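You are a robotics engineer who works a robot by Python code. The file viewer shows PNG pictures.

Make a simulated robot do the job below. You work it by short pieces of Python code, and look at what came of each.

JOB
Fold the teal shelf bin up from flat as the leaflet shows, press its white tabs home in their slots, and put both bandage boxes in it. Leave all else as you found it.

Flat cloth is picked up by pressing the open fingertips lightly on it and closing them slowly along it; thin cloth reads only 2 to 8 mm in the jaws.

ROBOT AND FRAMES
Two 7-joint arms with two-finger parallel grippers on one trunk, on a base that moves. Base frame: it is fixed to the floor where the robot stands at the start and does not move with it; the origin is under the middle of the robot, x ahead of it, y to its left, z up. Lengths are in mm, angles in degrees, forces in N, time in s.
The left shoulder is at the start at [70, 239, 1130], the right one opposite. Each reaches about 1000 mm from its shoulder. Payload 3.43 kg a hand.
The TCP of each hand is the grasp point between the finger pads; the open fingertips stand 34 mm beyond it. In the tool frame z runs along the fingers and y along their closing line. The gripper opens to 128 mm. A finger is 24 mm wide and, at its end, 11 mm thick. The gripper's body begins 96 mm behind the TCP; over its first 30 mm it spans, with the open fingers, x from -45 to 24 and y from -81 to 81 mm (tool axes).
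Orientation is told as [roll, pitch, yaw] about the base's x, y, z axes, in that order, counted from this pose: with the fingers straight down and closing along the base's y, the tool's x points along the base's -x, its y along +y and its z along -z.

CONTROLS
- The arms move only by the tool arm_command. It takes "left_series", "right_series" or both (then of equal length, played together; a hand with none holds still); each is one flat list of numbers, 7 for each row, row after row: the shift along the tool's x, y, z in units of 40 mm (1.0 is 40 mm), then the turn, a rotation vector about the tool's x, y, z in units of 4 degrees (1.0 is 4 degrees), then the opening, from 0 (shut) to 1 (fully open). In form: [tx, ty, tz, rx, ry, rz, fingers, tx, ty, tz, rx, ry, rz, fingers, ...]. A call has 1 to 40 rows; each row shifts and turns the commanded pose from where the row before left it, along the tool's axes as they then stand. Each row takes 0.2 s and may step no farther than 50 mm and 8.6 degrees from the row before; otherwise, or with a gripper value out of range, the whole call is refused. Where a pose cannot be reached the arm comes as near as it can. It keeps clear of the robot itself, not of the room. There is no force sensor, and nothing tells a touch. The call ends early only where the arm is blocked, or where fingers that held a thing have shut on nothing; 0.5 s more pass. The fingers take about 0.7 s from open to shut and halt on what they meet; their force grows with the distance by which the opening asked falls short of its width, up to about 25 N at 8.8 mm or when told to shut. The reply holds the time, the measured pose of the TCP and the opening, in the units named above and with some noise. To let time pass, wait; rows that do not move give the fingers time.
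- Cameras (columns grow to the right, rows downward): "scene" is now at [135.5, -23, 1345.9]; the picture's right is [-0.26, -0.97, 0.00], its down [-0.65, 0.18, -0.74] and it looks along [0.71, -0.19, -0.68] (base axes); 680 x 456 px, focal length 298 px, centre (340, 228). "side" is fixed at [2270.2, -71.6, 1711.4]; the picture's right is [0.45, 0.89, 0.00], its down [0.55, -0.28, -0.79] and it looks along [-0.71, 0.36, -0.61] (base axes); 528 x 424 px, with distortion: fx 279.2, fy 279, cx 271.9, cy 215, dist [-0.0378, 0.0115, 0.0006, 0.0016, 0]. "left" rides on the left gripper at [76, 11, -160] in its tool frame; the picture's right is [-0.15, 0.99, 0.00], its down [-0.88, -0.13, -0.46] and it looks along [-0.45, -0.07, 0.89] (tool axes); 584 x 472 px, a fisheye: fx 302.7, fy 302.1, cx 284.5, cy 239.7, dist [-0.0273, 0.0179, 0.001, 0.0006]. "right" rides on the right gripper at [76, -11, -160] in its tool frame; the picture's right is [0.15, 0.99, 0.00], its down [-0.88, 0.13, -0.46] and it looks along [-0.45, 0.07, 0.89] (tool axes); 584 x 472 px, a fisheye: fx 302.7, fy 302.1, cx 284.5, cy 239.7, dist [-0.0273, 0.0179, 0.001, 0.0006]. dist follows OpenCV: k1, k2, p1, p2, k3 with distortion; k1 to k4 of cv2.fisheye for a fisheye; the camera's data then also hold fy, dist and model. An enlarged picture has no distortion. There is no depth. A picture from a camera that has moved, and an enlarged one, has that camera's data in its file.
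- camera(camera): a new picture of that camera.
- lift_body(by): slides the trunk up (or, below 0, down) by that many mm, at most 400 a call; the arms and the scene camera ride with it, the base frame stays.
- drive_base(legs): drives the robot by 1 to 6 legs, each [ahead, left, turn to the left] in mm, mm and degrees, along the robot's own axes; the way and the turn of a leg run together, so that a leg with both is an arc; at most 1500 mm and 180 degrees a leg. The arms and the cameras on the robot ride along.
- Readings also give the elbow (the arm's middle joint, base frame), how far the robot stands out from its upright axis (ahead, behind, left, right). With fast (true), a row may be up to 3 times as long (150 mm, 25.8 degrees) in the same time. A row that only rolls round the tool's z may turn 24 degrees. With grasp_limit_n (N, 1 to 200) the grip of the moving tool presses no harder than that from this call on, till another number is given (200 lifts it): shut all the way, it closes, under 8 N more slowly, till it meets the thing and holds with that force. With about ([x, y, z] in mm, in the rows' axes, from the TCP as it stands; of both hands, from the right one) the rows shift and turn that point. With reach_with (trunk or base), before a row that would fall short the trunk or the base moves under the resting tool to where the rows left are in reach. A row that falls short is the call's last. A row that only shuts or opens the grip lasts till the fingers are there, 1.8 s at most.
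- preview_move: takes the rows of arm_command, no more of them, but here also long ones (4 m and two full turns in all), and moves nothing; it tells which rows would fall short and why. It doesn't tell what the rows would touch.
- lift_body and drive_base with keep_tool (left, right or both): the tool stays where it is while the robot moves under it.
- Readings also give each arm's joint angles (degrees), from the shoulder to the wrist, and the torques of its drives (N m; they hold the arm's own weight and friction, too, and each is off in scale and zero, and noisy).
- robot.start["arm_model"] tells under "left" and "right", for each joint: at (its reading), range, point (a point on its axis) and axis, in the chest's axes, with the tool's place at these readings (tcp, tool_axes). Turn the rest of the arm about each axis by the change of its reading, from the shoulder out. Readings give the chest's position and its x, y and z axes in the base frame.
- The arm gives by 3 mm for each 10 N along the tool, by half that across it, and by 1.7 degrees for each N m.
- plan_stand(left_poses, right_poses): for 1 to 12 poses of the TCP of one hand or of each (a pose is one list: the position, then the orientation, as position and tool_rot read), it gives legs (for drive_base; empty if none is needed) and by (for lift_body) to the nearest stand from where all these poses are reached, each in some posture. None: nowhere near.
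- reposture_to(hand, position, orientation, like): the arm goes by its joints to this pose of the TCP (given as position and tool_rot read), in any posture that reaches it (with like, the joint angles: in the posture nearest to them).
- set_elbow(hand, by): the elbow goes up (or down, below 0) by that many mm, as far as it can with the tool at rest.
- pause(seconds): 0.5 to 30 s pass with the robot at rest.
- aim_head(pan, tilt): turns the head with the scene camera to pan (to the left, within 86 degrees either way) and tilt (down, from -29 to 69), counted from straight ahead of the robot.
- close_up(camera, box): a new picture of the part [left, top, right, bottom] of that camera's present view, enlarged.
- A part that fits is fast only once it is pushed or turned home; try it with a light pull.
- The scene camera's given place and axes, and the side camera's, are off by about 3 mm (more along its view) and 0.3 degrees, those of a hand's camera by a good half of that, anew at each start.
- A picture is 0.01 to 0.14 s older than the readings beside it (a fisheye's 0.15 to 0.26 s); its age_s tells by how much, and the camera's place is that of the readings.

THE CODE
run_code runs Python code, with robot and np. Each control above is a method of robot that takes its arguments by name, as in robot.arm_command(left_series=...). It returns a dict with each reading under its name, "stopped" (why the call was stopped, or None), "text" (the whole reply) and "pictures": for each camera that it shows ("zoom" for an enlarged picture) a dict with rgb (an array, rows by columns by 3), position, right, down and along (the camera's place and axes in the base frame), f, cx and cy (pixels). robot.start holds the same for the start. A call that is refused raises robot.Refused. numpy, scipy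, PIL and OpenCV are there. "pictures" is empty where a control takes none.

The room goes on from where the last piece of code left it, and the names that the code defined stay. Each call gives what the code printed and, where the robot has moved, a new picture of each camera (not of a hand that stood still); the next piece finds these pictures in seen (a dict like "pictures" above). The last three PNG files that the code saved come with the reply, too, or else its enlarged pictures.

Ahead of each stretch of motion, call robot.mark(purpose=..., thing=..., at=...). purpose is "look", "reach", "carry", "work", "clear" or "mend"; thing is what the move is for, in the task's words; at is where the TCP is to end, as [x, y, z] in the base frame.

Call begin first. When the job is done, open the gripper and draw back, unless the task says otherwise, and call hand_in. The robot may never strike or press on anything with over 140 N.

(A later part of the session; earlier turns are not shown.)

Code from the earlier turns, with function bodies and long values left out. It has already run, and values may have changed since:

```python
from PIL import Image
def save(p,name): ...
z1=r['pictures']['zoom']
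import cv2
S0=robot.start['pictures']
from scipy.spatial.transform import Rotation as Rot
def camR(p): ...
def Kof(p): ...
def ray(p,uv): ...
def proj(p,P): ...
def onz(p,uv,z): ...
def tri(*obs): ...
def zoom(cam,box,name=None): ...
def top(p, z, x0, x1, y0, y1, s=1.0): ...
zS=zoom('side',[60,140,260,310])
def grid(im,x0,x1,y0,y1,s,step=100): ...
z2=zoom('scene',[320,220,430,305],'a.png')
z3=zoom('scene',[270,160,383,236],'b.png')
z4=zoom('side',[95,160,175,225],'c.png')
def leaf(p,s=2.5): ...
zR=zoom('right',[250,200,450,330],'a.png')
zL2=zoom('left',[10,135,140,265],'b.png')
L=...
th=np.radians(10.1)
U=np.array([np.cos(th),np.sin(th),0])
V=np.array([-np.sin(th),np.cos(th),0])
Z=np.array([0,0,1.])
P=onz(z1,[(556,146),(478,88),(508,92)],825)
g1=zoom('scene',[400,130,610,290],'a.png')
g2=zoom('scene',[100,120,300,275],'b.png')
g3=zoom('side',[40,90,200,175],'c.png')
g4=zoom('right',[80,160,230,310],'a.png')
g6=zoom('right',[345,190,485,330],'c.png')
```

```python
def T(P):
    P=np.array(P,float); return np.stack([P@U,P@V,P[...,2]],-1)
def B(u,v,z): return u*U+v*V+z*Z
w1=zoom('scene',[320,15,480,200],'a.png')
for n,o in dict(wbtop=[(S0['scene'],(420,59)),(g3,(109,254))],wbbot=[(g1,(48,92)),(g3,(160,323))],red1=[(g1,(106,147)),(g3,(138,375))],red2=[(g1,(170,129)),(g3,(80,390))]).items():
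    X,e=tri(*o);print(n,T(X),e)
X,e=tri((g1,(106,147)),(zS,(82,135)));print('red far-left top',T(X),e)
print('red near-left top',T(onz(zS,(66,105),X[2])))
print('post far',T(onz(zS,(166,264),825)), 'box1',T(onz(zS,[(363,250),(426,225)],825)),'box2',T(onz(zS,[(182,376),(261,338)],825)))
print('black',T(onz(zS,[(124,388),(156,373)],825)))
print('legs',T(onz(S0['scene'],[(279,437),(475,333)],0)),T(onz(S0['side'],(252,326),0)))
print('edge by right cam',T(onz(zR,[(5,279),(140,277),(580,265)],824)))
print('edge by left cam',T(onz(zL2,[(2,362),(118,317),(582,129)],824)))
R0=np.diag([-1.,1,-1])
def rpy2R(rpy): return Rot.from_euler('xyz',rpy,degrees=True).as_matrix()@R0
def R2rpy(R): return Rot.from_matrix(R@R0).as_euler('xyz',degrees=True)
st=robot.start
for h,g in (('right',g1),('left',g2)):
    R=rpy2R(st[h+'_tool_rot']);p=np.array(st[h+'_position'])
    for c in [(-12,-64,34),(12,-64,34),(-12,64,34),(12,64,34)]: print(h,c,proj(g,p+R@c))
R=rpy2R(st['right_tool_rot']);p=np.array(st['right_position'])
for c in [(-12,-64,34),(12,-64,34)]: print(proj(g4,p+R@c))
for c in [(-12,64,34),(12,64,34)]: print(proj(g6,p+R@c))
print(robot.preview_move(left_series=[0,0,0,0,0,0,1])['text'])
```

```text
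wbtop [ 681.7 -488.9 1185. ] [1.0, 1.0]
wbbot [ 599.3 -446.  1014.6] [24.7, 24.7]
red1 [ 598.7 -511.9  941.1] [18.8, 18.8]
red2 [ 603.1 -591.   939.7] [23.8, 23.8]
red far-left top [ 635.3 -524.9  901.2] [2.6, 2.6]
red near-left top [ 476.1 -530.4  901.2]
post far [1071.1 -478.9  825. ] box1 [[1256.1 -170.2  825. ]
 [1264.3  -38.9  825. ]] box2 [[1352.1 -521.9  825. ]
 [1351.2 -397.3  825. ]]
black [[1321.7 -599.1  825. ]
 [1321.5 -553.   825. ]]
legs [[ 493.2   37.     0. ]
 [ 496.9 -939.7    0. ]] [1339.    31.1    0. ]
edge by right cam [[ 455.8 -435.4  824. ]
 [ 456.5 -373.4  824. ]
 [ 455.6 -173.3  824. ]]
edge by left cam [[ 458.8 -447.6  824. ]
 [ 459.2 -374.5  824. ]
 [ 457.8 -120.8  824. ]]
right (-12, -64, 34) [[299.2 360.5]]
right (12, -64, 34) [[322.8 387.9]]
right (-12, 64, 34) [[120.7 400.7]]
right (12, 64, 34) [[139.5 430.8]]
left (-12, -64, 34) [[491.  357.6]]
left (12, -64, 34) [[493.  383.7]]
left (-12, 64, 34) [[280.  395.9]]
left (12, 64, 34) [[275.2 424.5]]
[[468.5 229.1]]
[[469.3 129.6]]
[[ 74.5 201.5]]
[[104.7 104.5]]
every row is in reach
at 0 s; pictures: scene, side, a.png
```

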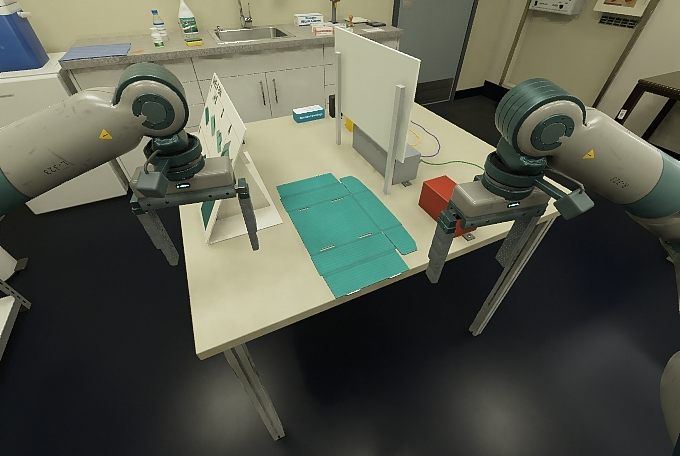

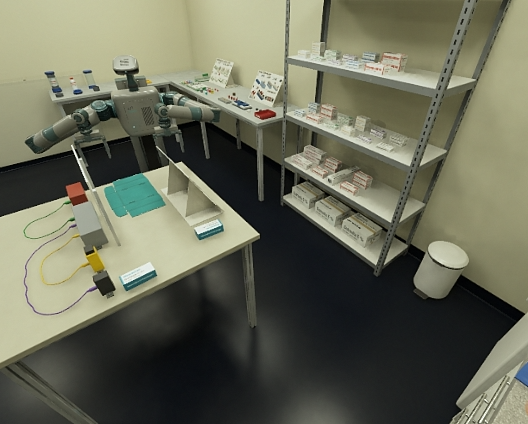

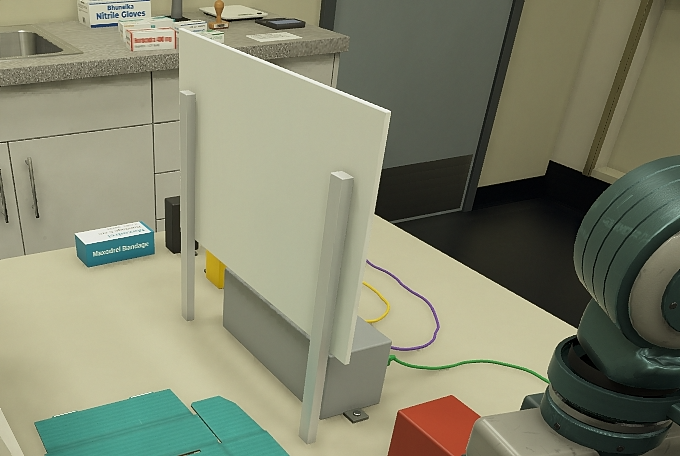

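```python
for i in range(3):
    r=robot.camera(camera='left'); print([k for k in r.keys()], r['pictures']['left']['position'], r.get('left_position'))
r=robot.preview_move(left_series=[0,0,0,0,0,0,1]);print(r.keys())
gl1=zoom('left',[90,190,230,330],'a.png');gl2=zoom('left',[350,160,500,310],'b.png')
R=rpy2R([0,0,0]);p=S0['left']['position']-R@[76,11,-160]
for c in [(-12,-64,34),(12,-64,34)]: print(proj(gl1,p+R@c))
for c in [(-12,64,34),(12,64,34)]: print(proj(gl2,p+R@c))
p=S0['right']['position']-R@[76,-11,-160]
for c in [(-12,-64,34),(12,-64,34)]: print(proj(g4,p+R@c))
for c in [(-12,64,34),(12,64,34)]: print(proj(g6,p+R@c))
```

```text
['stopped', 'text', 'taken', 'pictures'] [ 478.   110.5 1133.7] None
['stopped', 'text', 'taken', 'pictures'] [ 478.   110.5 1133.7] None
['stopped', 'text', 'taken', 'pictures'] [ 478.   110.5 1133.7] None
dict_keys(['stopped', 'text', 'every row is in reach', 'pictures'])
[[487.2 206.4]]
[[456.6 107.4]]
[[ 78.5 238.4]]
[[ 78.  143.2]]
[[467.1 234.9]]
[[467.9 135.5]]
[[ 73.6 207.4]]
[[103.7 110.6]]
at 0 s; pictures: scene, side, a.png, b.png
```

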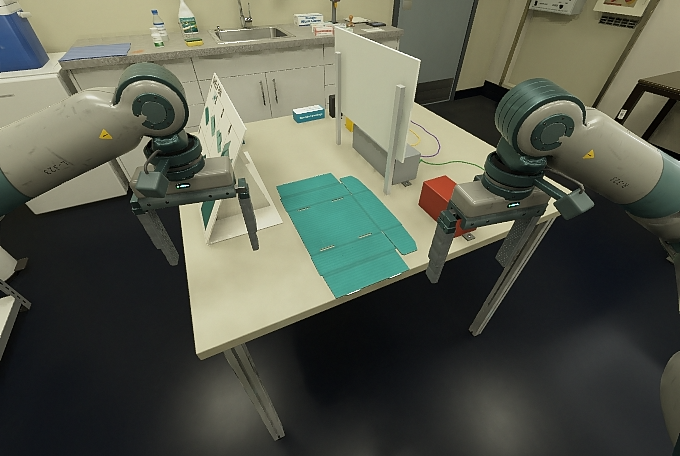

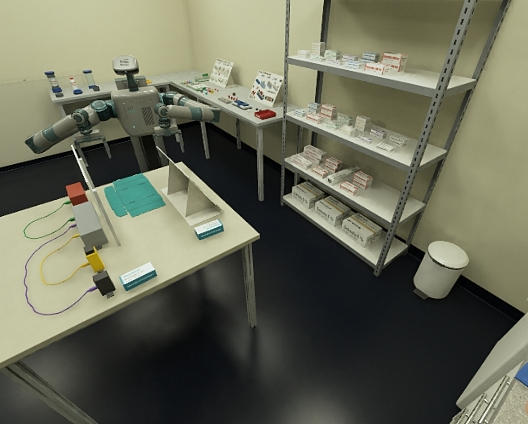

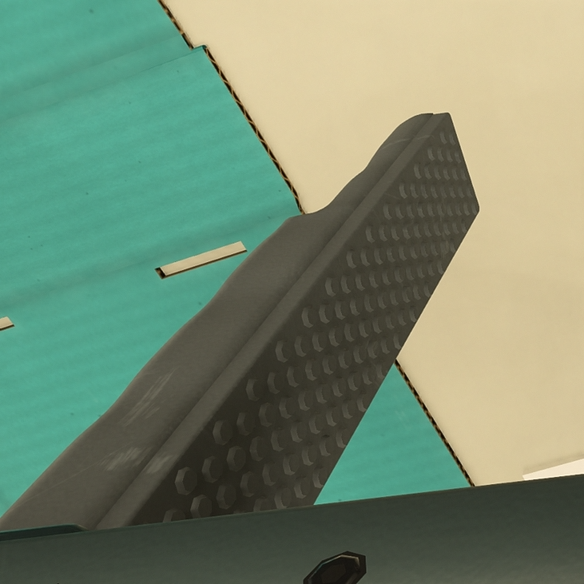

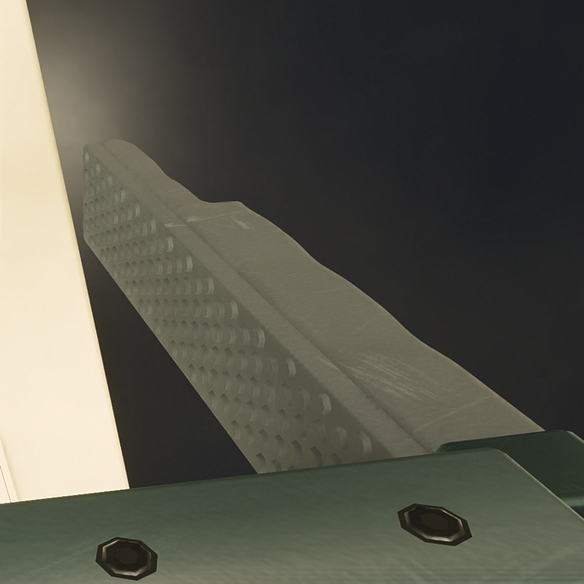

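```python
RT=np.array([U,V,Z]).T   # table axes -> base
def ori(yaw=0,pitch=0,roll=0,spin=0):
    # table axes; spin about the tool first, pitch>0: fingers point ahead, roll>0: fingers point left, then yaw
    return (Rot.from_euler('z',yaw,degrees=True)*Rot.from_euler('x',roll,degrees=True)*Rot.from_euler('y',-pitch,degrees=True)*Rot.from_euler('z',spin,degrees=True)).as_matrix()@R0
def tip(P,R,w,off=(0,0,34)):
    # pose whose tool point 'off' is at P (table axes)
    return (np.array(P,float)-R@np.array(off,float),R,w)
def row(a,b):
    d=a[1].T@(b[0]-a[0]); rv=Rot.from_matrix(a[1].T@b[1]).as_rotvec(degrees=True)
    return [*(d/40),*(rv/4),float(np.clip(b[2]/128,0,1))]
def lerp(a,b,t):
    rv=Rot.from_matrix(a[1].T@b[1]).as_rotvec()
    return (a[0]+(b[0]-a[0])*t,a[1]@Rot.from_rotvec(rv*t).as_matrix(),a[2]+(b[2]-a[2])*t)
def nseg(a,b,mm,deg):
    return max(1,int(np.ceil(max(np.linalg.norm(b[0]-a[0])/mm,np.degrees(Rot.from_matrix(a[1].T@b[1]).magnitude())/deg)-1e-6)))
def dense(a,wps,mm=35,deg=8):
    out=[]
    for b in wps:
        n=nseg(a,b,b[3] if len(b)>3 else mm,deg); out+=[lerp(a,b,(i+1)/n) for i in range(n)]; a=b
    return out
def series(a,ps):
    s=[]
    for b in ps: s+=row(a,b); a=b
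    return [float(x) for x in s]
CAMOFF={'left':np.array([76,11,-160.]),'right':np.array([76,-11,-160.])}
CAMROT={h:camR(S0[h])@R0 for h in CAMOFF}
def meas(h):
    p=robot.camera(camera=h)['pictures'][h]
    R=camR(p).T@CAMROT[h]
    return (RT.T@(p['position']-R@CAMOFF[h]),RT.T@R)
def virt(h,ur,vr):
    p,R=meas(h); p=RT@p-np.array([-0.7,-3.2,0]);R=RT@R
    return (p+[ur,vr,0],R,128)
uc,vc,z0=422,-220,823
for ur,vr in [(-60,-170),(-20,-150)]:
    l=virt('left',ur,vr);r_=virt('right',ur,vr)
    Lw=[tip([600,-180,900],ori(90),120),tip([667,-258,860],ori(179),120),tip([667,-258,824],ori(179),120),tip([590,-250,824],ori(135),120),tip([uc+121,vc+8,824],ori(90),120)]
    Rp=ori(0,50)
    Rw=[tip([300,-480,930],ori(0,25),0)]+[tip([300,-480,900],Rp,0)]*4
    more=[[uc-90,vc,800],[uc-45,vc,800],[uc+20,vc,865],[uc-40,vc,865],[uc-30,vc-160,850],[uc+70,vc-90,850],[uc+55,vc-50,850],[uc+30,vc-150,930],[uc-30,vc+160,930],[uc-30,vc+160,850],[uc+70,vc+90,850],[uc+55,vc+50,850],[uc-30,vc+150,850],[uc+15,vc+140,790],[uc+15,vc+100,860],[uc-40,vc+100,860],[uc-30,vc-140,790],[uc+90,vc-100,930],[uc+90,vc-52,885],[uc+90,vc-82,848]]
    Rw+=[tip(p,Rp,0) for p in more];Lw+=[Lw[-1]]*len(more)
    try: print(ur,vr,robot.preview_move(left_series=series(l,Lw),right_series=series(r_,Rw))['text'])
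    except Exception as e: print(e)
```

```text
-60 -170 right hand would fall short: row 1, 2, 3, 4, 5, 6, 7, 8, 9, 10, 11, 12, 13, 14, 15, 16, 17, 18, 19, 20, 21, 22, 23 (row 1: joint 4 at its end (1 is at the shoulder); short by 48.0 mm and 18.0 degrees; another posture of the arm reaches the last pose; with reach_with the robot looks for a place from which the rows are in reach)
-20 -150 right hand would fall short: row 1, 2, 3, 4, 5, 6, 7, 8, 9, 10, 11, 12, 13, 14, 15, 16, 17, 18, 19, 20, 21, 22, 23, 24, 25 (row 1: joint 4 at its end (1 is at the shoulder); short by 82.0 mm and 19.0 degrees; the last pose is in reach with the trunk moved by 100.0 mm; with reach_with the robot looks for a place from which the rows are in reach)
at 0 s; pictures: scene, side
```

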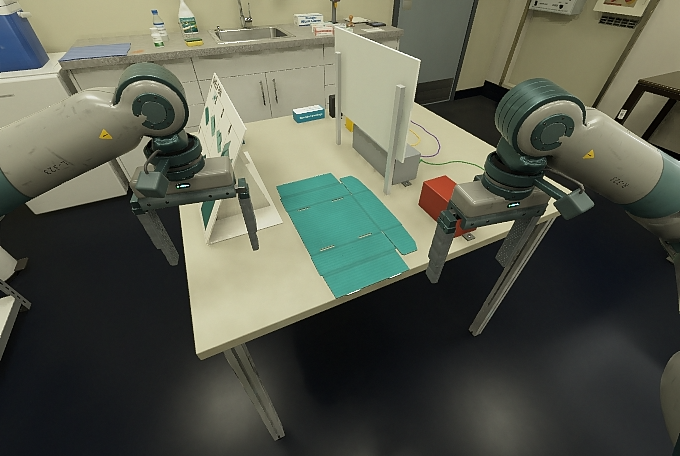

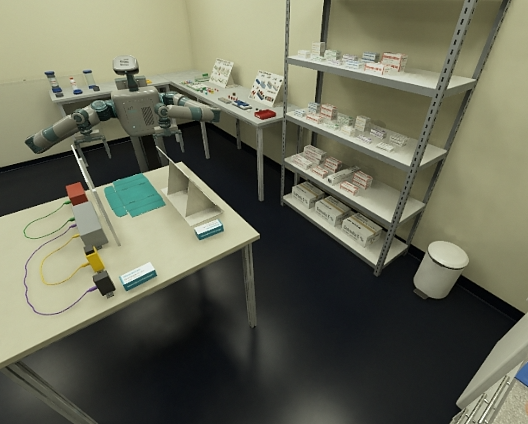

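```python
def virt(h,ur,vr,dz):
    p,R=meas(h); p=RT@p-np.array([-0.7,-3.2,0]);R=RT@R
    return (p+[ur,vr,dz],R,128)
for ur,vr,dz in [(-70,-290,150),(-70,-270,190),(-90,-310,120)]:
    l=virt('left',ur,vr,dz);r_=virt('right',ur,vr,dz)
    Lw=[tip([600,-220,950],ori(90),120),tip([667,-258,860],ori(179),120),tip([667,-258,824],ori(179),120),tip([590,-250,824],ori(135),120),tip([uc+121,vc+8,824],ori(90),120)]
    Rp=ori(0,50)
    Rw=[tip([340,-450,920],ori(0,25),0)]+[tip([330,-330,840],Rp,0)]*4
    more=[[uc-90,vc,800],[uc-45,vc,800],[uc+20,vc,865],[uc-40,vc,865],[uc-30,vc-160,850],[uc+70,vc-90,850],[uc+55,vc-50,850],[uc+30,vc-150,910],[uc-30,vc+160,910],[uc-30,vc+160,850],[uc+70,vc+90,850],[uc+55,vc+50,850],[uc-30,vc+150,850],[uc+15,vc+140,790],[uc+15,vc+100,860],[uc-40,vc+100,860],[uc-30,vc-140,790],[uc+90,vc-100,930],[uc+90,vc-52,885],[uc+90,vc-82,848]]
    Rw+=[tip(p,Rp,0) for p in more];Lw+=[Lw[-1]]*len(more)
    try: print(ur,vr,dz,robot.preview_move(left_series=series(l,Lw),right_series=series(r_,Rw))['text'])
    except Exception as e: print(e)
```

```text
-70 -290 150 right hand would fall short: row 1, 2, 3, 4, 5, 6, 7, 14, 22 (row 1: joint 4 at its end (1 is at the shoulder); short by 171.0 mm and 19.0 degrees; another posture of the arm reaches the last pose; with reach_with the robot looks for a place from which the rows are in reach)
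-70 -270 190 right hand would fall short: row 1, 2, 3, 4, 5, 6, 7, 10, 11, 14, 22, 23 (row 1: joint 4 at its end (1 is at the shoulder); short by 184.0 mm and 19.0 degrees; another posture of the arm reaches the last pose; with reach_with the robot looks for a place from which the rows are in reach)
-90 -310 120 right hand would fall short: row 1, 2, 3, 4, 5, 6, 14 (row 1: joint 4 at its end (1 is at the shoulder); short by 156.0 mm and 17.0 degrees; another posture of the arm reaches the last pose; with reach_with the robot looks for a place from which the rows are in reach)
at 0 s; pictures: scene, side
```

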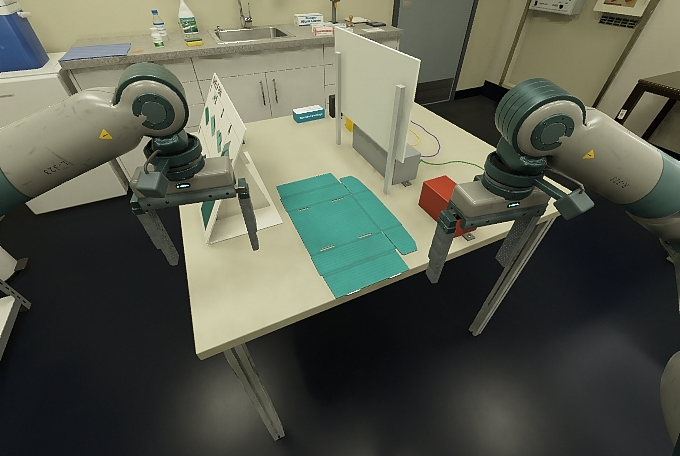

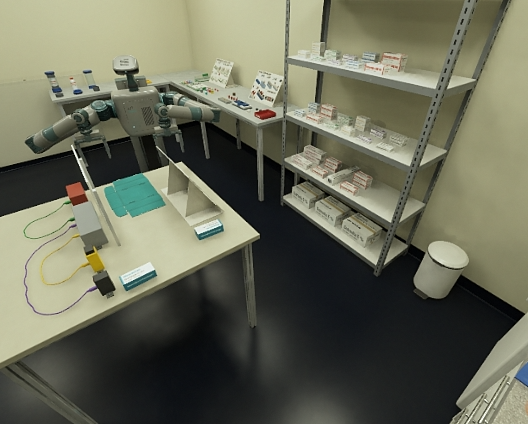

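```python
AM=robot.start['arm_model']
def fk(h,q):
    m=AM[h];R=np.eye(3);t=np.zeros(3);pts=[]
    for i in range(7):
        p=np.array(m['point'][i]);a=np.array(m['axis'][i]);a=a/np.linalg.norm(a)
        pts.append(R@p+t)
        Ri=Rot.from_rotvec(a*np.radians(q[i]-m['at'][i])).as_matrix()
        t=R@(p-Ri@p)+t;R=R@Ri
    return R@np.array(m['tcp'])+t,R@np.array(m['tool_axes']).T,np.array(pts)
for j4 in (2,15,25,40,60,90,120,135,140,144):
    q=list(AM['right']['at']);q[3]=j4;p,R,pts=fk('right',q);print(j4,np.linalg.norm(pts[5]-pts[1]).round())
from scipy.optimize import least_squares
def ik(h,pose,chest,q0=None,Rc=np.eye(3)):
    m=AM[h];lo,hi=np.array(m['range']).T;q0=np.clip(np.array(m['at'] if q0 is None else q0,float),lo+1,hi-1)
    P=Rc.T@(pose[0]-chest);Rg=Rc.T@pose[1]
    def f(q):
        p,R,_=fk(h,q);return np.r_[p-P,4*Rot.from_matrix(R.T@Rg).as_rotvec(degrees=True),0.01*(q-q0),0.1*np.maximum(0,np.abs(q-(lo+hi)/2)-((hi-lo)/2-12))]
    s=least_squares(f,q0,bounds=(lo,hi));return s.x,np.linalg.norm(s.fun[:6]),fk(h,s.x)[2]@Rc.T+chest
for ch in ([-90,-290,1290],[-100,-300,1260]):
    ch=np.array(ch,float);print(ch)
    for h,W in (('left',Lw[:5]),('right',Rw[4:])):
        q=None
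        for w in W:
            q,e,pts=ik(h,w,ch,q);print(h,(w[0]+34*w[1][:,2]).round(),q.round(),round(e,1),'elbow',pts[3].round())
```

```text
2 766.0
15 767.0
25 761.0
40 742.0
60 697.0
90 591.0
120 446.0
135 363.0
140 334.0
144 311.0
[ -90. -290. 1290.]
left [ 600. -220.  950.] [  75.   16.  -75.   74. -107.   97.  -35.] 0.0 elbow [ 384.   39. 1190.]
left [ 667. -258.  860.] [  70.    1.  -70.   41. -117.   88.   37.] 0.0 elbow [ 384.  -75. 1159.]
left [ 667. -258.  824.] [  69.   -1.  -71.   36. -118.   84.   34.] 0.0 elbow [ 378.  -90. 1146.]
left [ 590. -250.  824.] [  66.   11.  -78.   67. -115.   87.    9.] 0.0 elbow [ 368.    3. 1123.]
left [ 543. -212.  824.] [  66.   20.  -83.   82. -111.   86.  -28.] 0.0 elbow [ 357.   68. 1130.]
right [ 330. -330.  840.] [  78.   -6. -144.  134. -158.  111.  -22.] 0.1 elbow [ 386. -465. 1179.]
right [ 332. -220.  800.] [  72.  -14. -137.  116. -154.  107.  -31.] 0.0 elbow [ 357. -400. 1141.]
right [ 377. -220.  800.] [  75.  -12. -136.  113. -154.  100.  -33.] 0.0 elbow [ 370. -418. 1162.]
right [ 442. -220.  865.] [  85.   -8. -130.  114. -150.   94.  -40.] 0.0 elbow [ 394. -448. 1232.]
right [ 382. -220.  865.] [  82.  -11. -131.  120. -149.  103.  -34.] 0.0 elbow [ 384. -422. 1211.]
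right [ 392. -380.  850.] [  85.    4. -146.  134. -164.  101.  -27.] 0.1 elbow [ 401. -541. 1229.]
right [ 492. -310.  850.] [  88.    3. -137.  117. -157.   86.  -39.] 0.0 elbow [ 404. -529. 1252.]
right [ 477. -270.  850.] [  87.   -2. -136.  115. -154.   88.  -38.] 0.0 elbow [ 401. -488. 1247.]
right [ 452. -370.  910.] [  93.   11. -137.  133. -159.   93.  -38.] 0.0 elbow [ 401. -587. 1290.]
right [392. -60. 910.] [  71.  -20. -110.   98. -151.  108.  -59.] 0.0 elbow [ 343. -351. 1155.]
right [392. -60. 850.] [  66.  -21. -116.   93. -156.  103.  -58.] 0.0 elbow [ 328. -350. 1122.]
right [ 492. -130.  850.] [  76.  -11. -120.   95. -152.   90.  -56.] 0.0 elbow [ 375. -419. 1175.]
right [ 477. -170.  850.] [  78.   -8. -124.  102. -152.   92.  -51.] 0.0 elbow [ 384. -441. 1190.]
right [392. -70. 850.] [  67.  -20. -117.   95. -155.  103.  -56.] 0.0 elbow [ 333. -356. 1126.]
right [437. -80. 790.] [  66.  -19. -123.   85. -156.   92.  -55.] 0.0 elbow [ 332. -364. 1117.]
right [ 437. -120.  860.] [  73.  -13. -118.  100. -153.   99.  -55.] 0.0 elbow [ 365. -404. 1159.]
right [ 382. -120.  860.] [  71.  -16. -119.  105. -153.  106.  -50.] 0.0 elbow [ 354. -384. 1146.]
right [ 392. -360.  790.] [  79.    1. -147.  124. -164.   98.  -27.] 5.8 elbow [ 391. -518. 1181.]
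right [ 512. -320.  930.] [  99.    6. -135.  123. -150.   82.  -41.] 0.0 elbow [ 403. -547. 1335.]
right [ 512. -272.  885.] [  93.   -1. -135.  114. -150.   82.  -40.] 0.0 elbow [ 404. -499. 1289.]
right [ 512. -302.  848.] [  88.    3. -137.  113. -156.   82.  -41.] 0.0 elbow [ 404. -526. 1255.]
[-100. -300. 1260.]
left [ 600. -220.  950.] [  78.   16.  -74.   73. -105.   98.  -36.] 0.0 elbow [ 378.   32. 1181.]
left [ 667. -258.  860.] [  73.    1.  -71.   41. -115.   89.   36.] 0.0 elbow [ 380.  -80. 1149.]
left [ 667. -258.  824.] [  71.   -0.  -72.   36. -115.   86.   34.] 0.0 elbow [ 375.  -92. 1134.]
left [ 590. -250.  824.] [  68.   12.  -77.   68. -112.   89.    8.] 0.0 elbow [ 364.    1. 1112.]
left [ 543. -212.  824.] [  69.   21.  -82.   83. -109.   88.  -29.] 0.0 elbow [ 351.   66. 1119.]
right [ 330. -330.  840.] [  82.   -6. -140.  136. -154.  111.  -23.] 0.0 elbow [ 382. -471. 1180.]
right [ 332. -220.  800.] [  75.  -15. -133.  118. -151.  107.  -32.] 0.0 elbow [ 355. -407. 1136.]
right [ 377. -220.  800.] [  77.  -11. -132.  114. -152.  101.  -36.] 0.0 elbow [ 367. -431. 1150.]
right [ 442. -220.  865.] [  87.   -7. -126.  115. -147.   95.  -43.] 0.0 elbow [ 387. -464. 1218.]
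right [ 382. -220.  865.] [  85.  -11. -127.  121. -146.  103.  -37.] 0.0 elbow [ 379. -434. 1204.]
right [ 392. -380.  850.] [  87.    7. -140.  136. -162.  102.  -33.] 0.1 elbow [ 391. -571. 1211.]
right [ 492. -310.  850.] [  92.    3. -136.  118. -154.   84.  -40.] 0.0 elbow [ 395. -535. 1251.]
right [ 477. -270.  850.] [  90.   -2. -133.  115. -150.   87.  -40.] 0.0 elbow [ 393. -497. 1242.]
right [ 452. -370.  910.] [  98.   10. -136.  134. -154.   91.  -38.] 0.0 elbow [ 391. -589. 1296.]
right [392. -60. 910.] [  75.  -21. -108.   98. -148.  107.  -60.] 0.0 elbow [ 338. -353. 1154.]
right [392. -60. 850.] [  68.  -21. -112.   93. -154.  104.  -61.] 0.0 elbow [ 323. -358. 1105.]
right [ 492. -130.  850.] [  76.  -10. -114.   95. -152.   92.  -61.] 0.0 elbow [ 367. -434. 1148.]
right [ 477. -170.  850.] [  78.   -7. -118.  103. -152.   94.  -57.] 0.0 elbow [ 376. -461. 1160.]
right [392. -70. 850.] [  69.  -20. -113.   95. -154.  104.  -60.] 0.0 elbow [ 328. -365. 1108.]
right [437. -80. 790.] [  68.  -19. -119.   86. -155.   93.  -58.] 0.0 elbow [ 328. -375. 1098.]
right [ 437. -120.  860.] [  74.  -13. -113.  100. -153.  100.  -59.] 0.0 elbow [ 358. -416. 1135.]
right [ 382. -120.  860.] [  73.  -16. -116.  105. -151.  107.  -53.] 0.0 elbow [ 349. -393. 1133.]
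right [ 392. -360.  790.] [  81.    3. -144.  127. -164.   99.  -31.] 0.1 elbow [ 385. -540. 1168.]
right [ 512. -320.  930.] [ 100.    7. -130.  122. -147.   82.  -45.] 0.0 elbow [ 391. -567. 1318.]
right [ 512. -272.  885.] [  94.    0. -130.  114. -148.   83.  -45.] 0.0 elbow [ 395. -517. 1274.]
right [ 512. -302.  848.] [  92.    2. -135.  114. -153.   81.  -42.] 0.0 elbow [ 395. -531. 1253.]
at 0 s; pictures: none, as the robot has not moved
```

```python
M0={h:meas(h) for h in CAMOFF}
def virt(h,ur,vr,dz,hd):
    p,R=M0[h]; p=RT@p-np.array([-0.7,-3.2,0]);R=RT@R;Rh=Rot.from_euler('z',hd,degrees=True).as_matrix()
    return (Rh@p+[ur,vr,dz],Rh@R,128)
Rw[0]=tip([330,-450,900],ori(0,25),0)
for ur,vr,dz,hd in [(-150,-170,40,-22),(-150,-220,60,-18),(-150,-270,60,-10.1),(-170,-200,60,-25)]:
    l=virt('left',ur,vr,dz,hd);r_=virt('right',ur,vr,dz,hd)
    print(ur,vr,dz,hd,robot.preview_move(left_series=series(l,Lw),right_series=series(r_,Rw))['text'])
    ch=np.array([ur+5,vr,1129+dz]);Rh=Rot.from_euler('z',hd,degrees=True).as_matrix()
    for h,W in (('left',Lw[:5]),('right',Rw[4:])):
        q=None;Q=[]
        for w in W:
            q,e,pts=ik(h,w,ch,q,Rh);Q.append(q)
        print(h,np.min(Q,0).round(),np.max(Q,0).round())
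```

```text
-150 -170 40 -22 right hand would fall short: row 22 (row 22: joint 5 at its end (1 is at the shoulder); short by 21.0 mm and 0.0 degrees; another posture of the arm reaches the last pose; with reach_with the robot looks for a place from which the rows are in reach)
left [  75.   19.  -78.   49. -108.   92.  -25.] [ 85.  36. -71.  89. -98. 103.  49.]
right [  74.  -20. -136.   96. -164.   56.  -83.] [ 111.   19.  -96.  138. -142.  103.  -45.]
-150 -220 60 -18 right hand would fall short: row 14, 15 (row 14: the arm would meet the robot's body; short by 4.0 mm and 0.0 degrees; another posture of the arm reaches the last pose; with reach_with the robot looks for a place from which the rows are in reach)
left [  72.   18.  -76.   49. -111.   92.  -29.] [  82.   36.  -69.   89. -100.  103.   45.]
right [  71.  -23. -141.   90. -164.   58.  -82.] [ 112.    8.  -96.  136. -142.  105.  -41.]
-150 -270 60 -10.1 right hand would fall short: row 14, 15 (row 14: the arm would meet the robot's body; short by 4.0 mm and 0.0 degrees; another posture of the arm reaches the last pose; with reach_with the robot looks for a place from which the rows are in reach)
left [  74.   10.  -78.   39. -111.   90.  -35.] [  84.   30.  -71.   85. -100.  102.   38.]
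right [  71.  -23. -137.   87. -160.   69.  -78.] [ 108.    8.  -97.  136. -140.  106.  -42.]
-170 -200 60 -25 right hand would fall short: row 14, 15, 16, 18, 19 (row 14: the arm would meet the robot's body; short by 28.0 mm and 0.0 degrees; another posture of the arm reaches the last pose; with reach_with the robot looks for a place from which the rows are in reach)
left [  71.   25.  -74.   50. -110.   92.  -28.] [  82.   42.  -68.   90. -100.  103.   47.]
right [  63.  -23. -140.   85. -164.   50.  -96.] [ 112.    9.  -91.  130. -141.  100.  -46.]
at 0 s; pictures: scene, side
```

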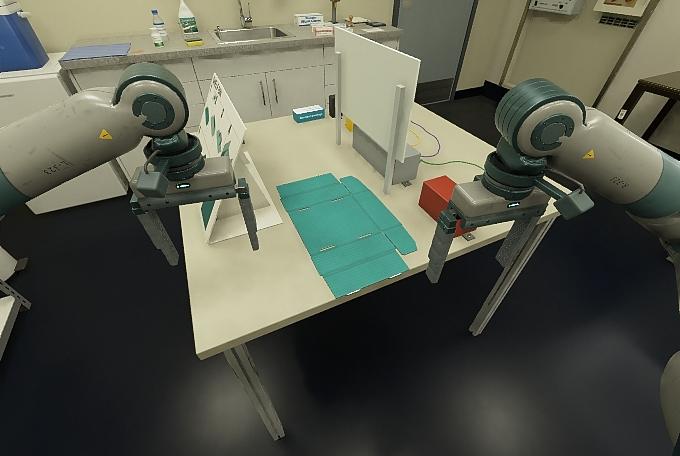

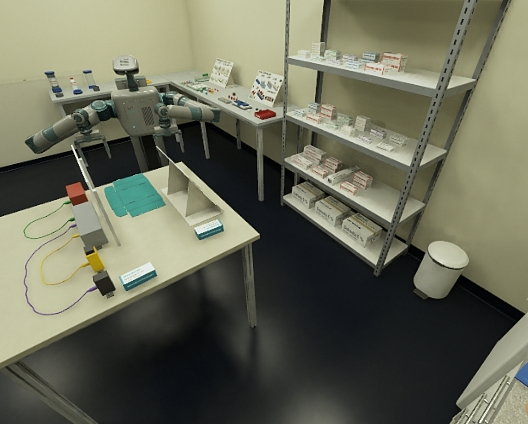

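```python
CMD={h:(M0[h][0].copy(),M0[h][1].copy(),128.) for h in CAMOFF}
LAST={}
def report(r,hands=('left','right')):
    LAST.update(r)
    print('t',r.get('time'),'stopped',r['stopped'],'chest',T(r['chest position']))
    for h in hands:
        p,R=meas(h);c=CMD[h]
        print(h,'tip',p+34*R[:,2],'err',p-c[0],'rot',Rot.from_matrix(R@c[1].T).as_rotvec(degrees=True),'w',r[h+'_width'],'q',np.round(r[h+'_joint angles']),'tq',np.array(r[h+'_joint torques']),'elbow',T(r[h+'_elbow']).round())
def plan(L=None,R=None,mm=35,deg=8):
    D={}
    for h,W in (('left',L),('right',R)):
        if W: D[h]=dense(CMD[h],W,mm,deg)
    n=max(len(d) for d in D.values())
    for h,d in D.items():
        if len(d)<n:
            full=[CMD[h]]+d;o=[]
            for i in range(1,n+1):
                s=i*len(d)/n;k=min(int(s),len(d)-1);o.append(lerp(full[k],full[k+1],s-k))
            D[h]=o
    return D,n
def prev(L=None,R=None):
    kw={};n=max(len(L or []),len(R or []))
    for h,W in (('left',L),('right',R)):
        if W: kw[h+'_series']=series(CMD[h],list(W)+[W[-1]]*(n-len(W)))
    t=robot.preview_move(**kw)['text'];print('preview:',t);return t.startswith('every row')
def go(L=None,R=None,mm=35,deg=8,**kw):
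    D,n=plan(L,R,mm,deg)
    for i in range(0,n,40):
        r=robot.arm_command(**{h+'_series':series(CMD[h],d[i:i+40]) for h,d in D.items()},**kw)
        for h,d in D.items(): CMD[h]=d[i:i+40][-1][:3]
        if r['stopped']:
            print(r['text']);break
    report(r,list(D));return r
def mark(purpose,thing,pose): robot.mark(purpose=purpose,thing=thing,at=[float(x) for x in (RT@pose[0]).round(1)])
def sync(*hs):
    for h in hs or CAMOFF:
        p,R=meas(h);CMD[h]=(p,R,CMD[h][2])
W=[(T([554,195,970]),ori(35),120)]
if prev(L=W):
    mark('look','leaflet',W[-1]);go(L=W)
ims=[leaf(zoom('scene',[165,y,278,y+76])) for y in (68,120,172)]
Image.fromarray(np.max(ims,axis=0)).save('a.png')
```

```text
preview: every row is in reach
t 2.6 stopped None chest [   4.    -2.  1129.2]
left tip [579.9  98.9 938. ] err [0.4 3.9 2. ] rot [ 0.2  0.1 -0.1] w 121.1 q [ 91.  42. -79. 112. -84. 101. -64.] tq [25.5  3.2  9.9 -1.5  0.  -0.2  0.4] elbow [ 493.  420. 1147.]
at 3 s; pictures: scene, left, side, a.png
```

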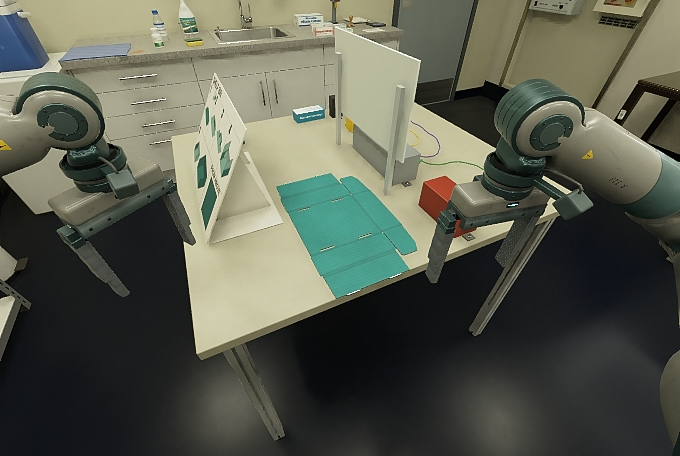

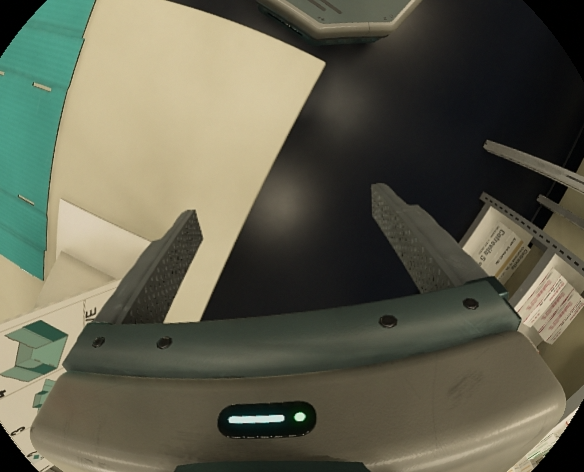

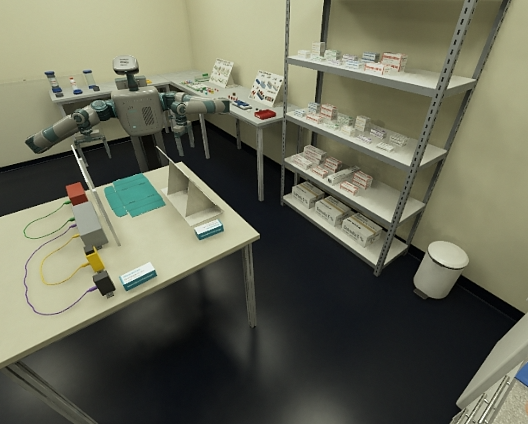

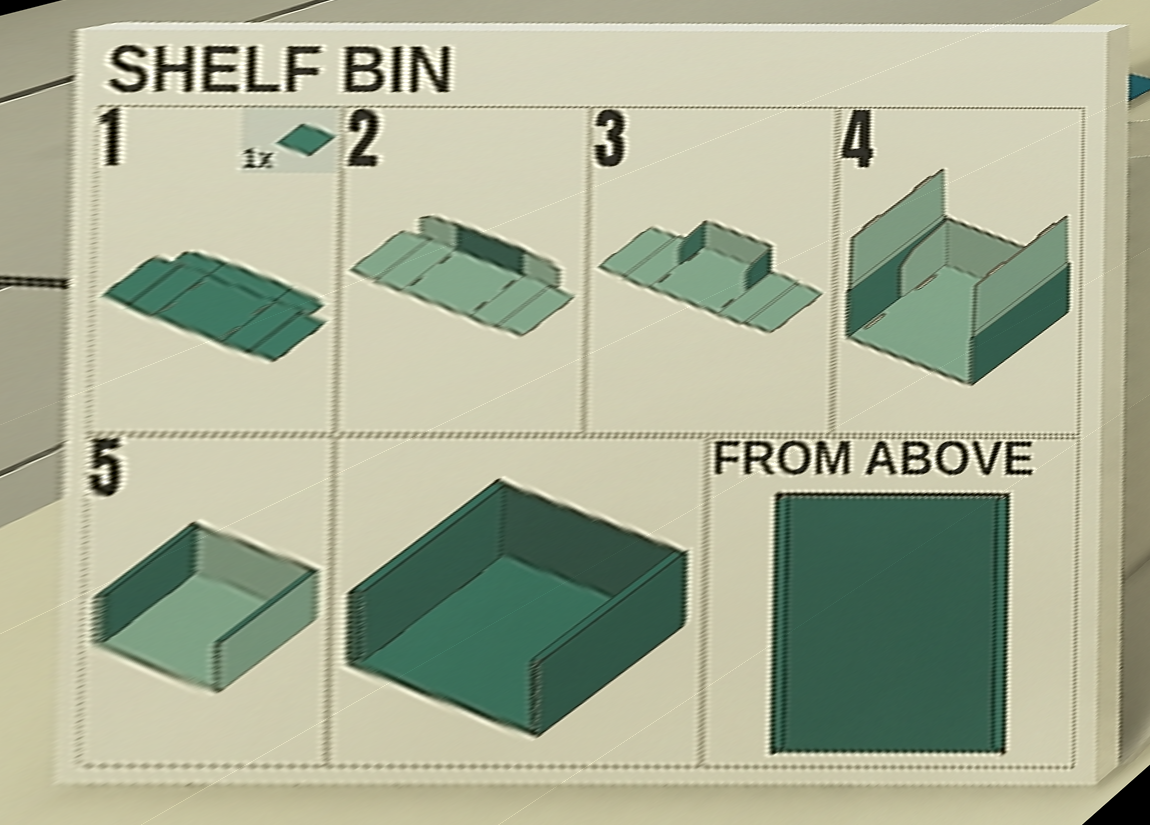

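```python
print(T(LAST['left_position']),meas('left')[0],CMD['left'][0]);print(T(LAST['right_position']),meas('right')[0],CMD['right'][0])
zA=zoom('left',[0,0,130,130]);zB=zoom('left',[0,160,130,290])
mark('reach','teal shelf bin',tip([667,-258,860],ori(179),120))
r=robot.drive_base(legs=[[-100,-226,-5.9]]);sync();report(r)
print(r['robot x, y, heading'],T(r['left_position']),CMD['left'][0],T(r['right_position']),CMD['right'][0])
save(zA,'a.png');save(zB,'b.png')
```

```text
[579.7  97.2 971.7] [580.   98.7 972. ] [579.6  94.8 970. ]
[ 345.7 -391.   967. ] [ 346.1 -392.4  967.5] [ 346.  -393.   966.9]
t 4.5 stopped None chest [-143.1 -197.6 1130.8]
left tip [ 440.9 -159.5  937.4] err [0. 0. 0.] rot [0. 0. 0.] w 121.1 q [ 91.  42. -79. 112. -84. 101. -64.] tq [25.   1.8 10.9  0.2 -0.  -0.2  0.4] elbow [ 389.  168. 1145.]
right tip [ 154.2 -622.6  933.8] err [0. 0. 0.] rot [0. 0. 0.] w 128.0 q [  65.   61.  -44.  137.  -80.  115. -107.] tq [15.2  6.9  9.6  0.5  0.2  0.   0. ] elbow [ -41. -855. 1055.]
[-111.3, -223.6, -6.4] [ 439.1 -160.8  970.9] [ 441.1 -159.6  971.4] [ 154.4 -622.   967.7] [ 154.2 -622.6  967.8]
at 5 s; pictures: scene, right, left, side, a.png, b.png
```

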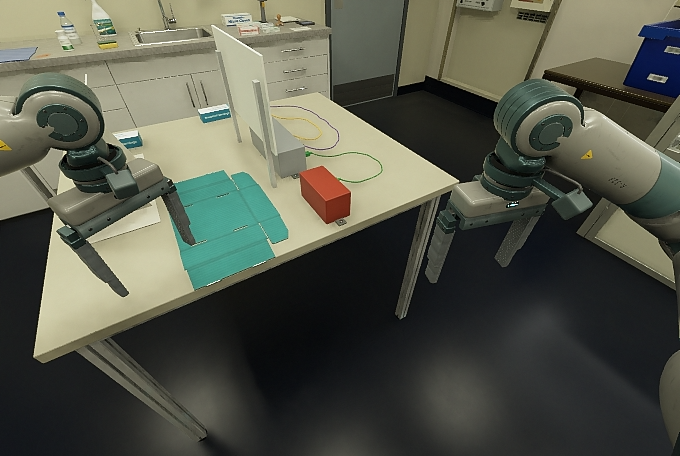

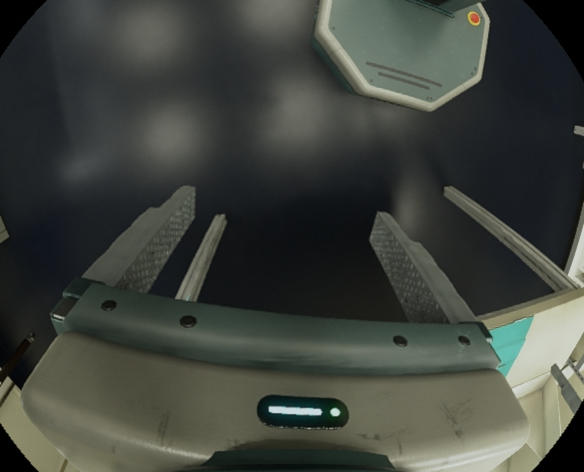

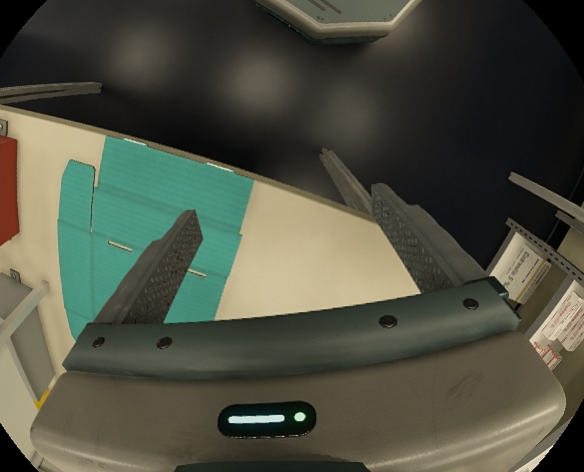

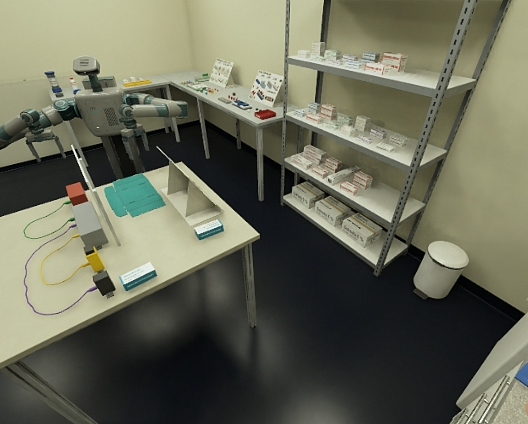

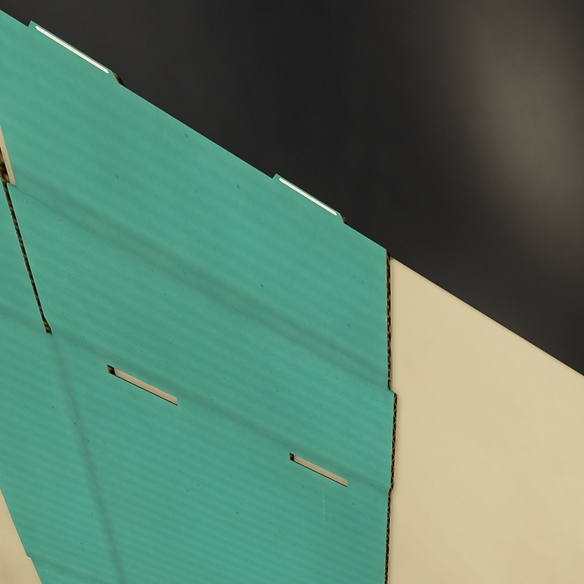

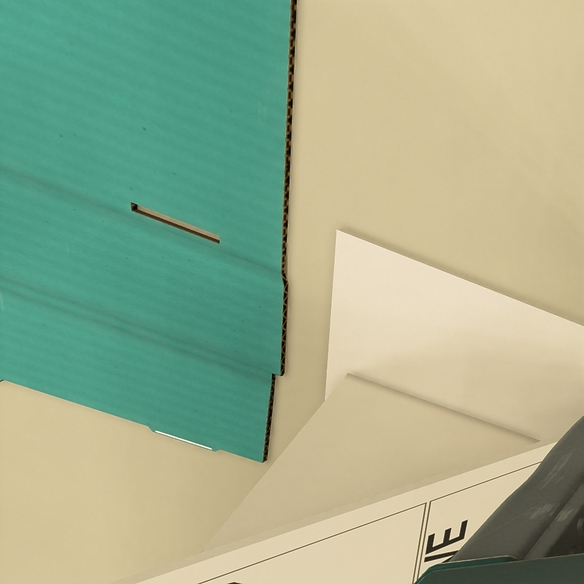

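```python
zC=zoom('left',[50,110,270,330],'a.png')
Rp=ori(0,50)
WL=[tip([667,-259,850],ori(179.9),120)]
WR=[tip([290,-400,860],Rp,100)]
if prev(L=WL,R=WR):
    mark('reach','teal shelf bin',WL[-1]);go(L=WL,R=WR)
zD=zoom('left',[100,20,450,340],'b.png')
```

```text
preview: right hand would fall short: row 1 (row 1: joint 4 at its end (1 is at the shoulder); short by 205.0 mm and 41.0 degrees; the last pose is in reach with the trunk moved by 150.0 mm; with reach_with the robot looks for a place from which the rows are in reach)
at 5 s; pictures: scene, side, a.png, b.png
```

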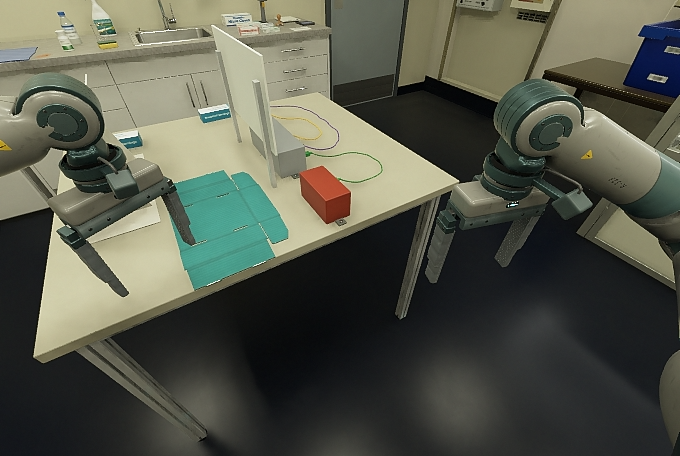

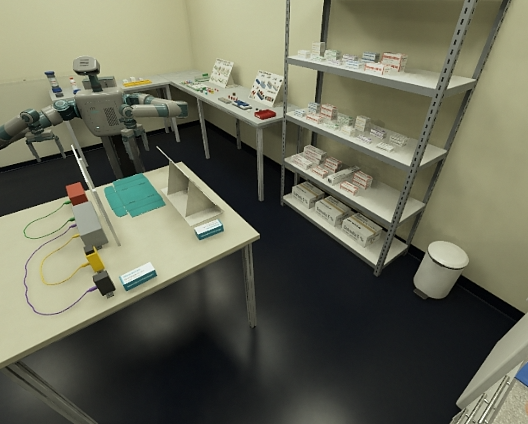

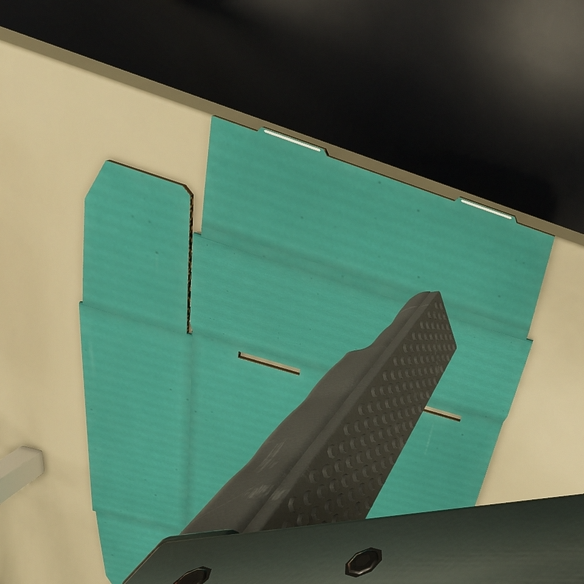

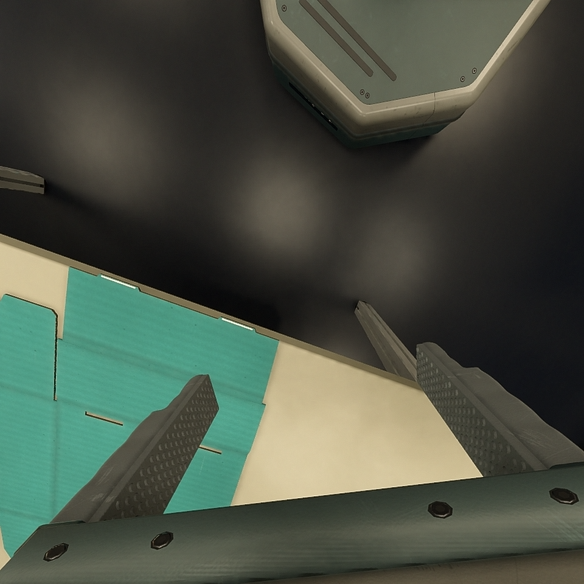

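```python
obs={'nl':[(zR,(543,267.5)),(zL2,(445,181)),(zA,(386,249)),(zC,(553,237))],
'nr':[(zR,(149,280)),(zL2,(121,311)),(zC,(212,116))],
'wl':[(zL2,(548,316)),(zA,(394,393)),(zC,(533,341))],
'fr':[(zL2,(308,533)),(zA,(48,333)),(zC,(189,334))]}
for k,o in obs.items():
    X,e=tri(*o);print(k,T(X),e)
print(T(onz(zC,[(2,28),(205,113),(575,243)],821)))
print(T(onz(zC,[(20,447),(42,450),(44,473)],821)),T(onz(zB,(337,230),823)))
mark('reach','teal shelf bin',WL[-1]);go(L=WL)
zD=zoom('left',[100,20,450,340],'b.png')
```

```text
nl [ 458.  -187.7  824. ] [2.0, 1.2, 0.7, 3.1]
nr [ 458.9 -368.2  824.6] [1.4, 1.7, 2.8]
wl [ 524.1 -177.6  827.9] [0.9, 0.5, 0.5]
fr [ 589.1 -370.   830. ] [1.5, 1.3, 0.3]
[[ 456.1 -464.4  821. ]
 [ 461.9 -371.9  821. ]
 [ 460.6 -173.2  821. ]]
[[ 724.6 -479.6  821. ]
 [ 722.3 -465.9  821. ]
 [ 743.3 -466.2  821. ]] [ 729.6 -158.8  823. ]
t 9.2 stopped None chest [-143.9 -198.6 1130.1]
left tip [ 663.2 -262.5  850. ] err [-3.7 -3.5 -0. ] rot [-0.   0.2 -0.1] w 121.1 q [ 87.  15. -82.  48. -97.  93.  48.] tq [34.2  3.6  7.5  0.6 -0.1 -0.2  0.5] elbow [ 411.  -27. 1110.]
at 9 s; pictures: scene, left, side, b.png
```

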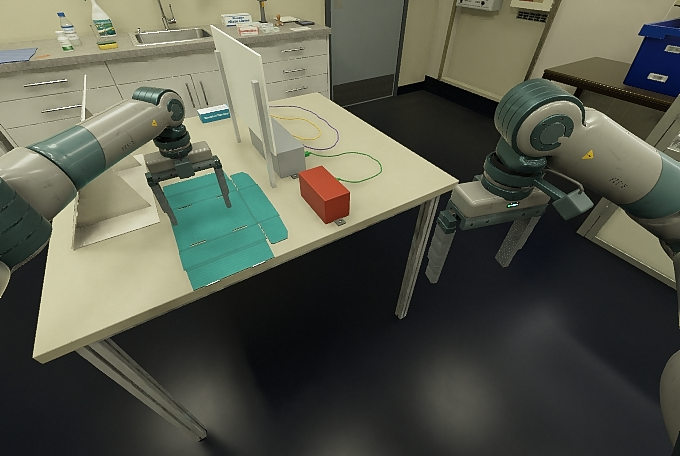

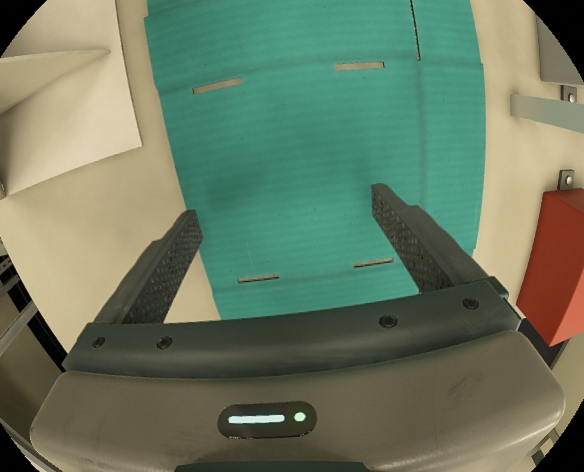

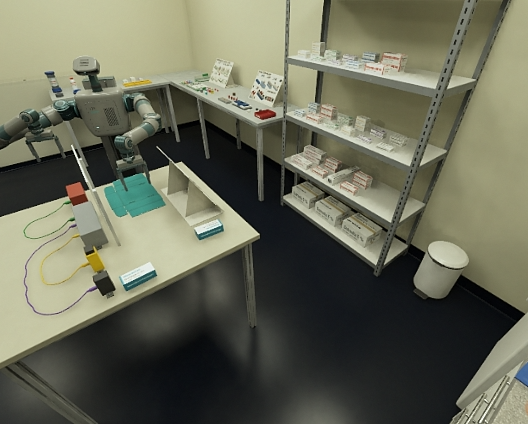

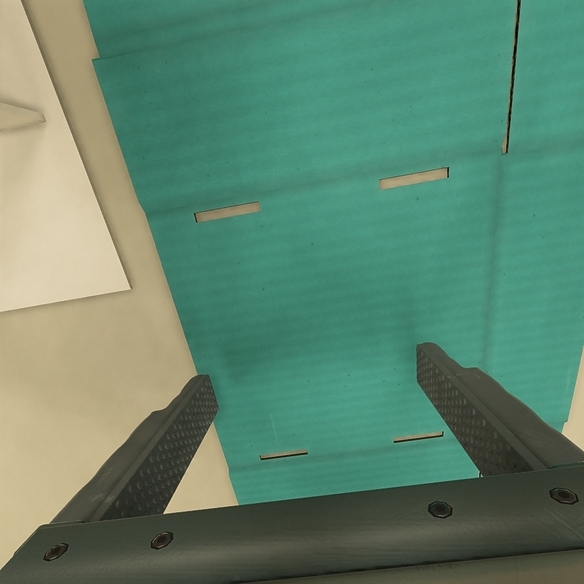

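```python
def ttop(p,z,u0,u1,v0,v1,s=2.,step=None):
    us=np.arange(u1,u0,-1/s);vs=np.arange(v1,v0,-1/s);Vv,Uu=np.meshgrid(vs,us)
    uv=proj(p,np.c_[Uu.ravel(),Vv.ravel(),np.full(Uu.size,z)]@RT.T).astype('float32')
    im=cv2.remap(np.asarray(p['rgb']).astype('uint8'),uv[:,0].reshape(Uu.shape),uv[:,1].reshape(Uu.shape),cv2.INTER_CUBIC)
    return grid(im,u0,u1,v0,v1,s,step) if step else im
pts=dict(s1a=(194.5,212),s1b=(258,201),s1c=(197,223),s2a=(379,179),s2b=(449,166.5),s2c=(449,178),fr=(505,154),s3a=(259,456),s3c=(261,461),s4b=(443,431),s4c=(443,436.5),wl=(93,59),fl=(147,216),nl=(228,467),nb=(568,422),lb=(130,289))
for z in (824,828):
    print(z)
    for k,v_ in pts.items(): print(k,T(onz(zD,v_,z)))
print(T(LAST['left_position']),meas('left')[0])
print(T(tri((zD,(93,59)),(zB,(281,375)))[0]),T(tri((zD,(443,436.5)),(zC,(239,352)),(zA,(107,364)))[0]))
zoom('left',[320,20,440,100],'a.png')
```

```text
824
s1a [ 759.9 -210.2  824. ]
s1b [ 759.7 -246.2  824. ]
s1c [ 754.5 -210.   824. ]
s2a [ 759.9 -312.4  824. ]
s2b [ 760.  -349.2  824. ]
s2c [ 754.8 -349.4  824. ]
fr [ 761.1 -377.9  824. ]
s3a [ 594.6 -209.5  824. ]
s3c [ 589.8 -210.   824. ]
s4b [ 596.1 -349.5  824. ]
s4c [ 591.2 -349.6  824. ]
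wl [ 827.4 -182.   824. ]
fl [ 761.9 -183.5  824. ]
nl [ 588.1 -183.1  824. ]
nb [ 590.2 -440.   824. ]
lb [ 726.5 -159.   824. ]
828
s1a [ 759.5 -211.4  828. ]
s1b [ 759.4 -246.7  828. ]
s1c [ 754.2 -211.1  828. ]
s2a [ 759.6 -311.7  828. ]
s2b [ 759.6 -347.8  828. ]
s2c [ 754.5 -348.   828. ]
fr [ 760.7 -376.   828. ]
s3a [ 597.3 -210.7  828. ]
s3c [ 592.5 -211.2  828. ]
s4b [ 598.7 -348.1  828. ]
s4c [ 594.  -348.2  828. ]
wl [ 825.8 -183.7  828. ]
fl [ 761.5 -185.1  828. ]
nl [ 590.8 -184.8  828. ]
nb [ 592.9 -436.9  828. ]
lb [ 726.7 -161.1  828. ]
[ 664.3 -263.2  884. ] [ 663.3 -262.5  884. ]
[ 829.1 -180.7  822.3] [ 593.6 -345.9  826.5]
at 9 s; pictures: a.png
```

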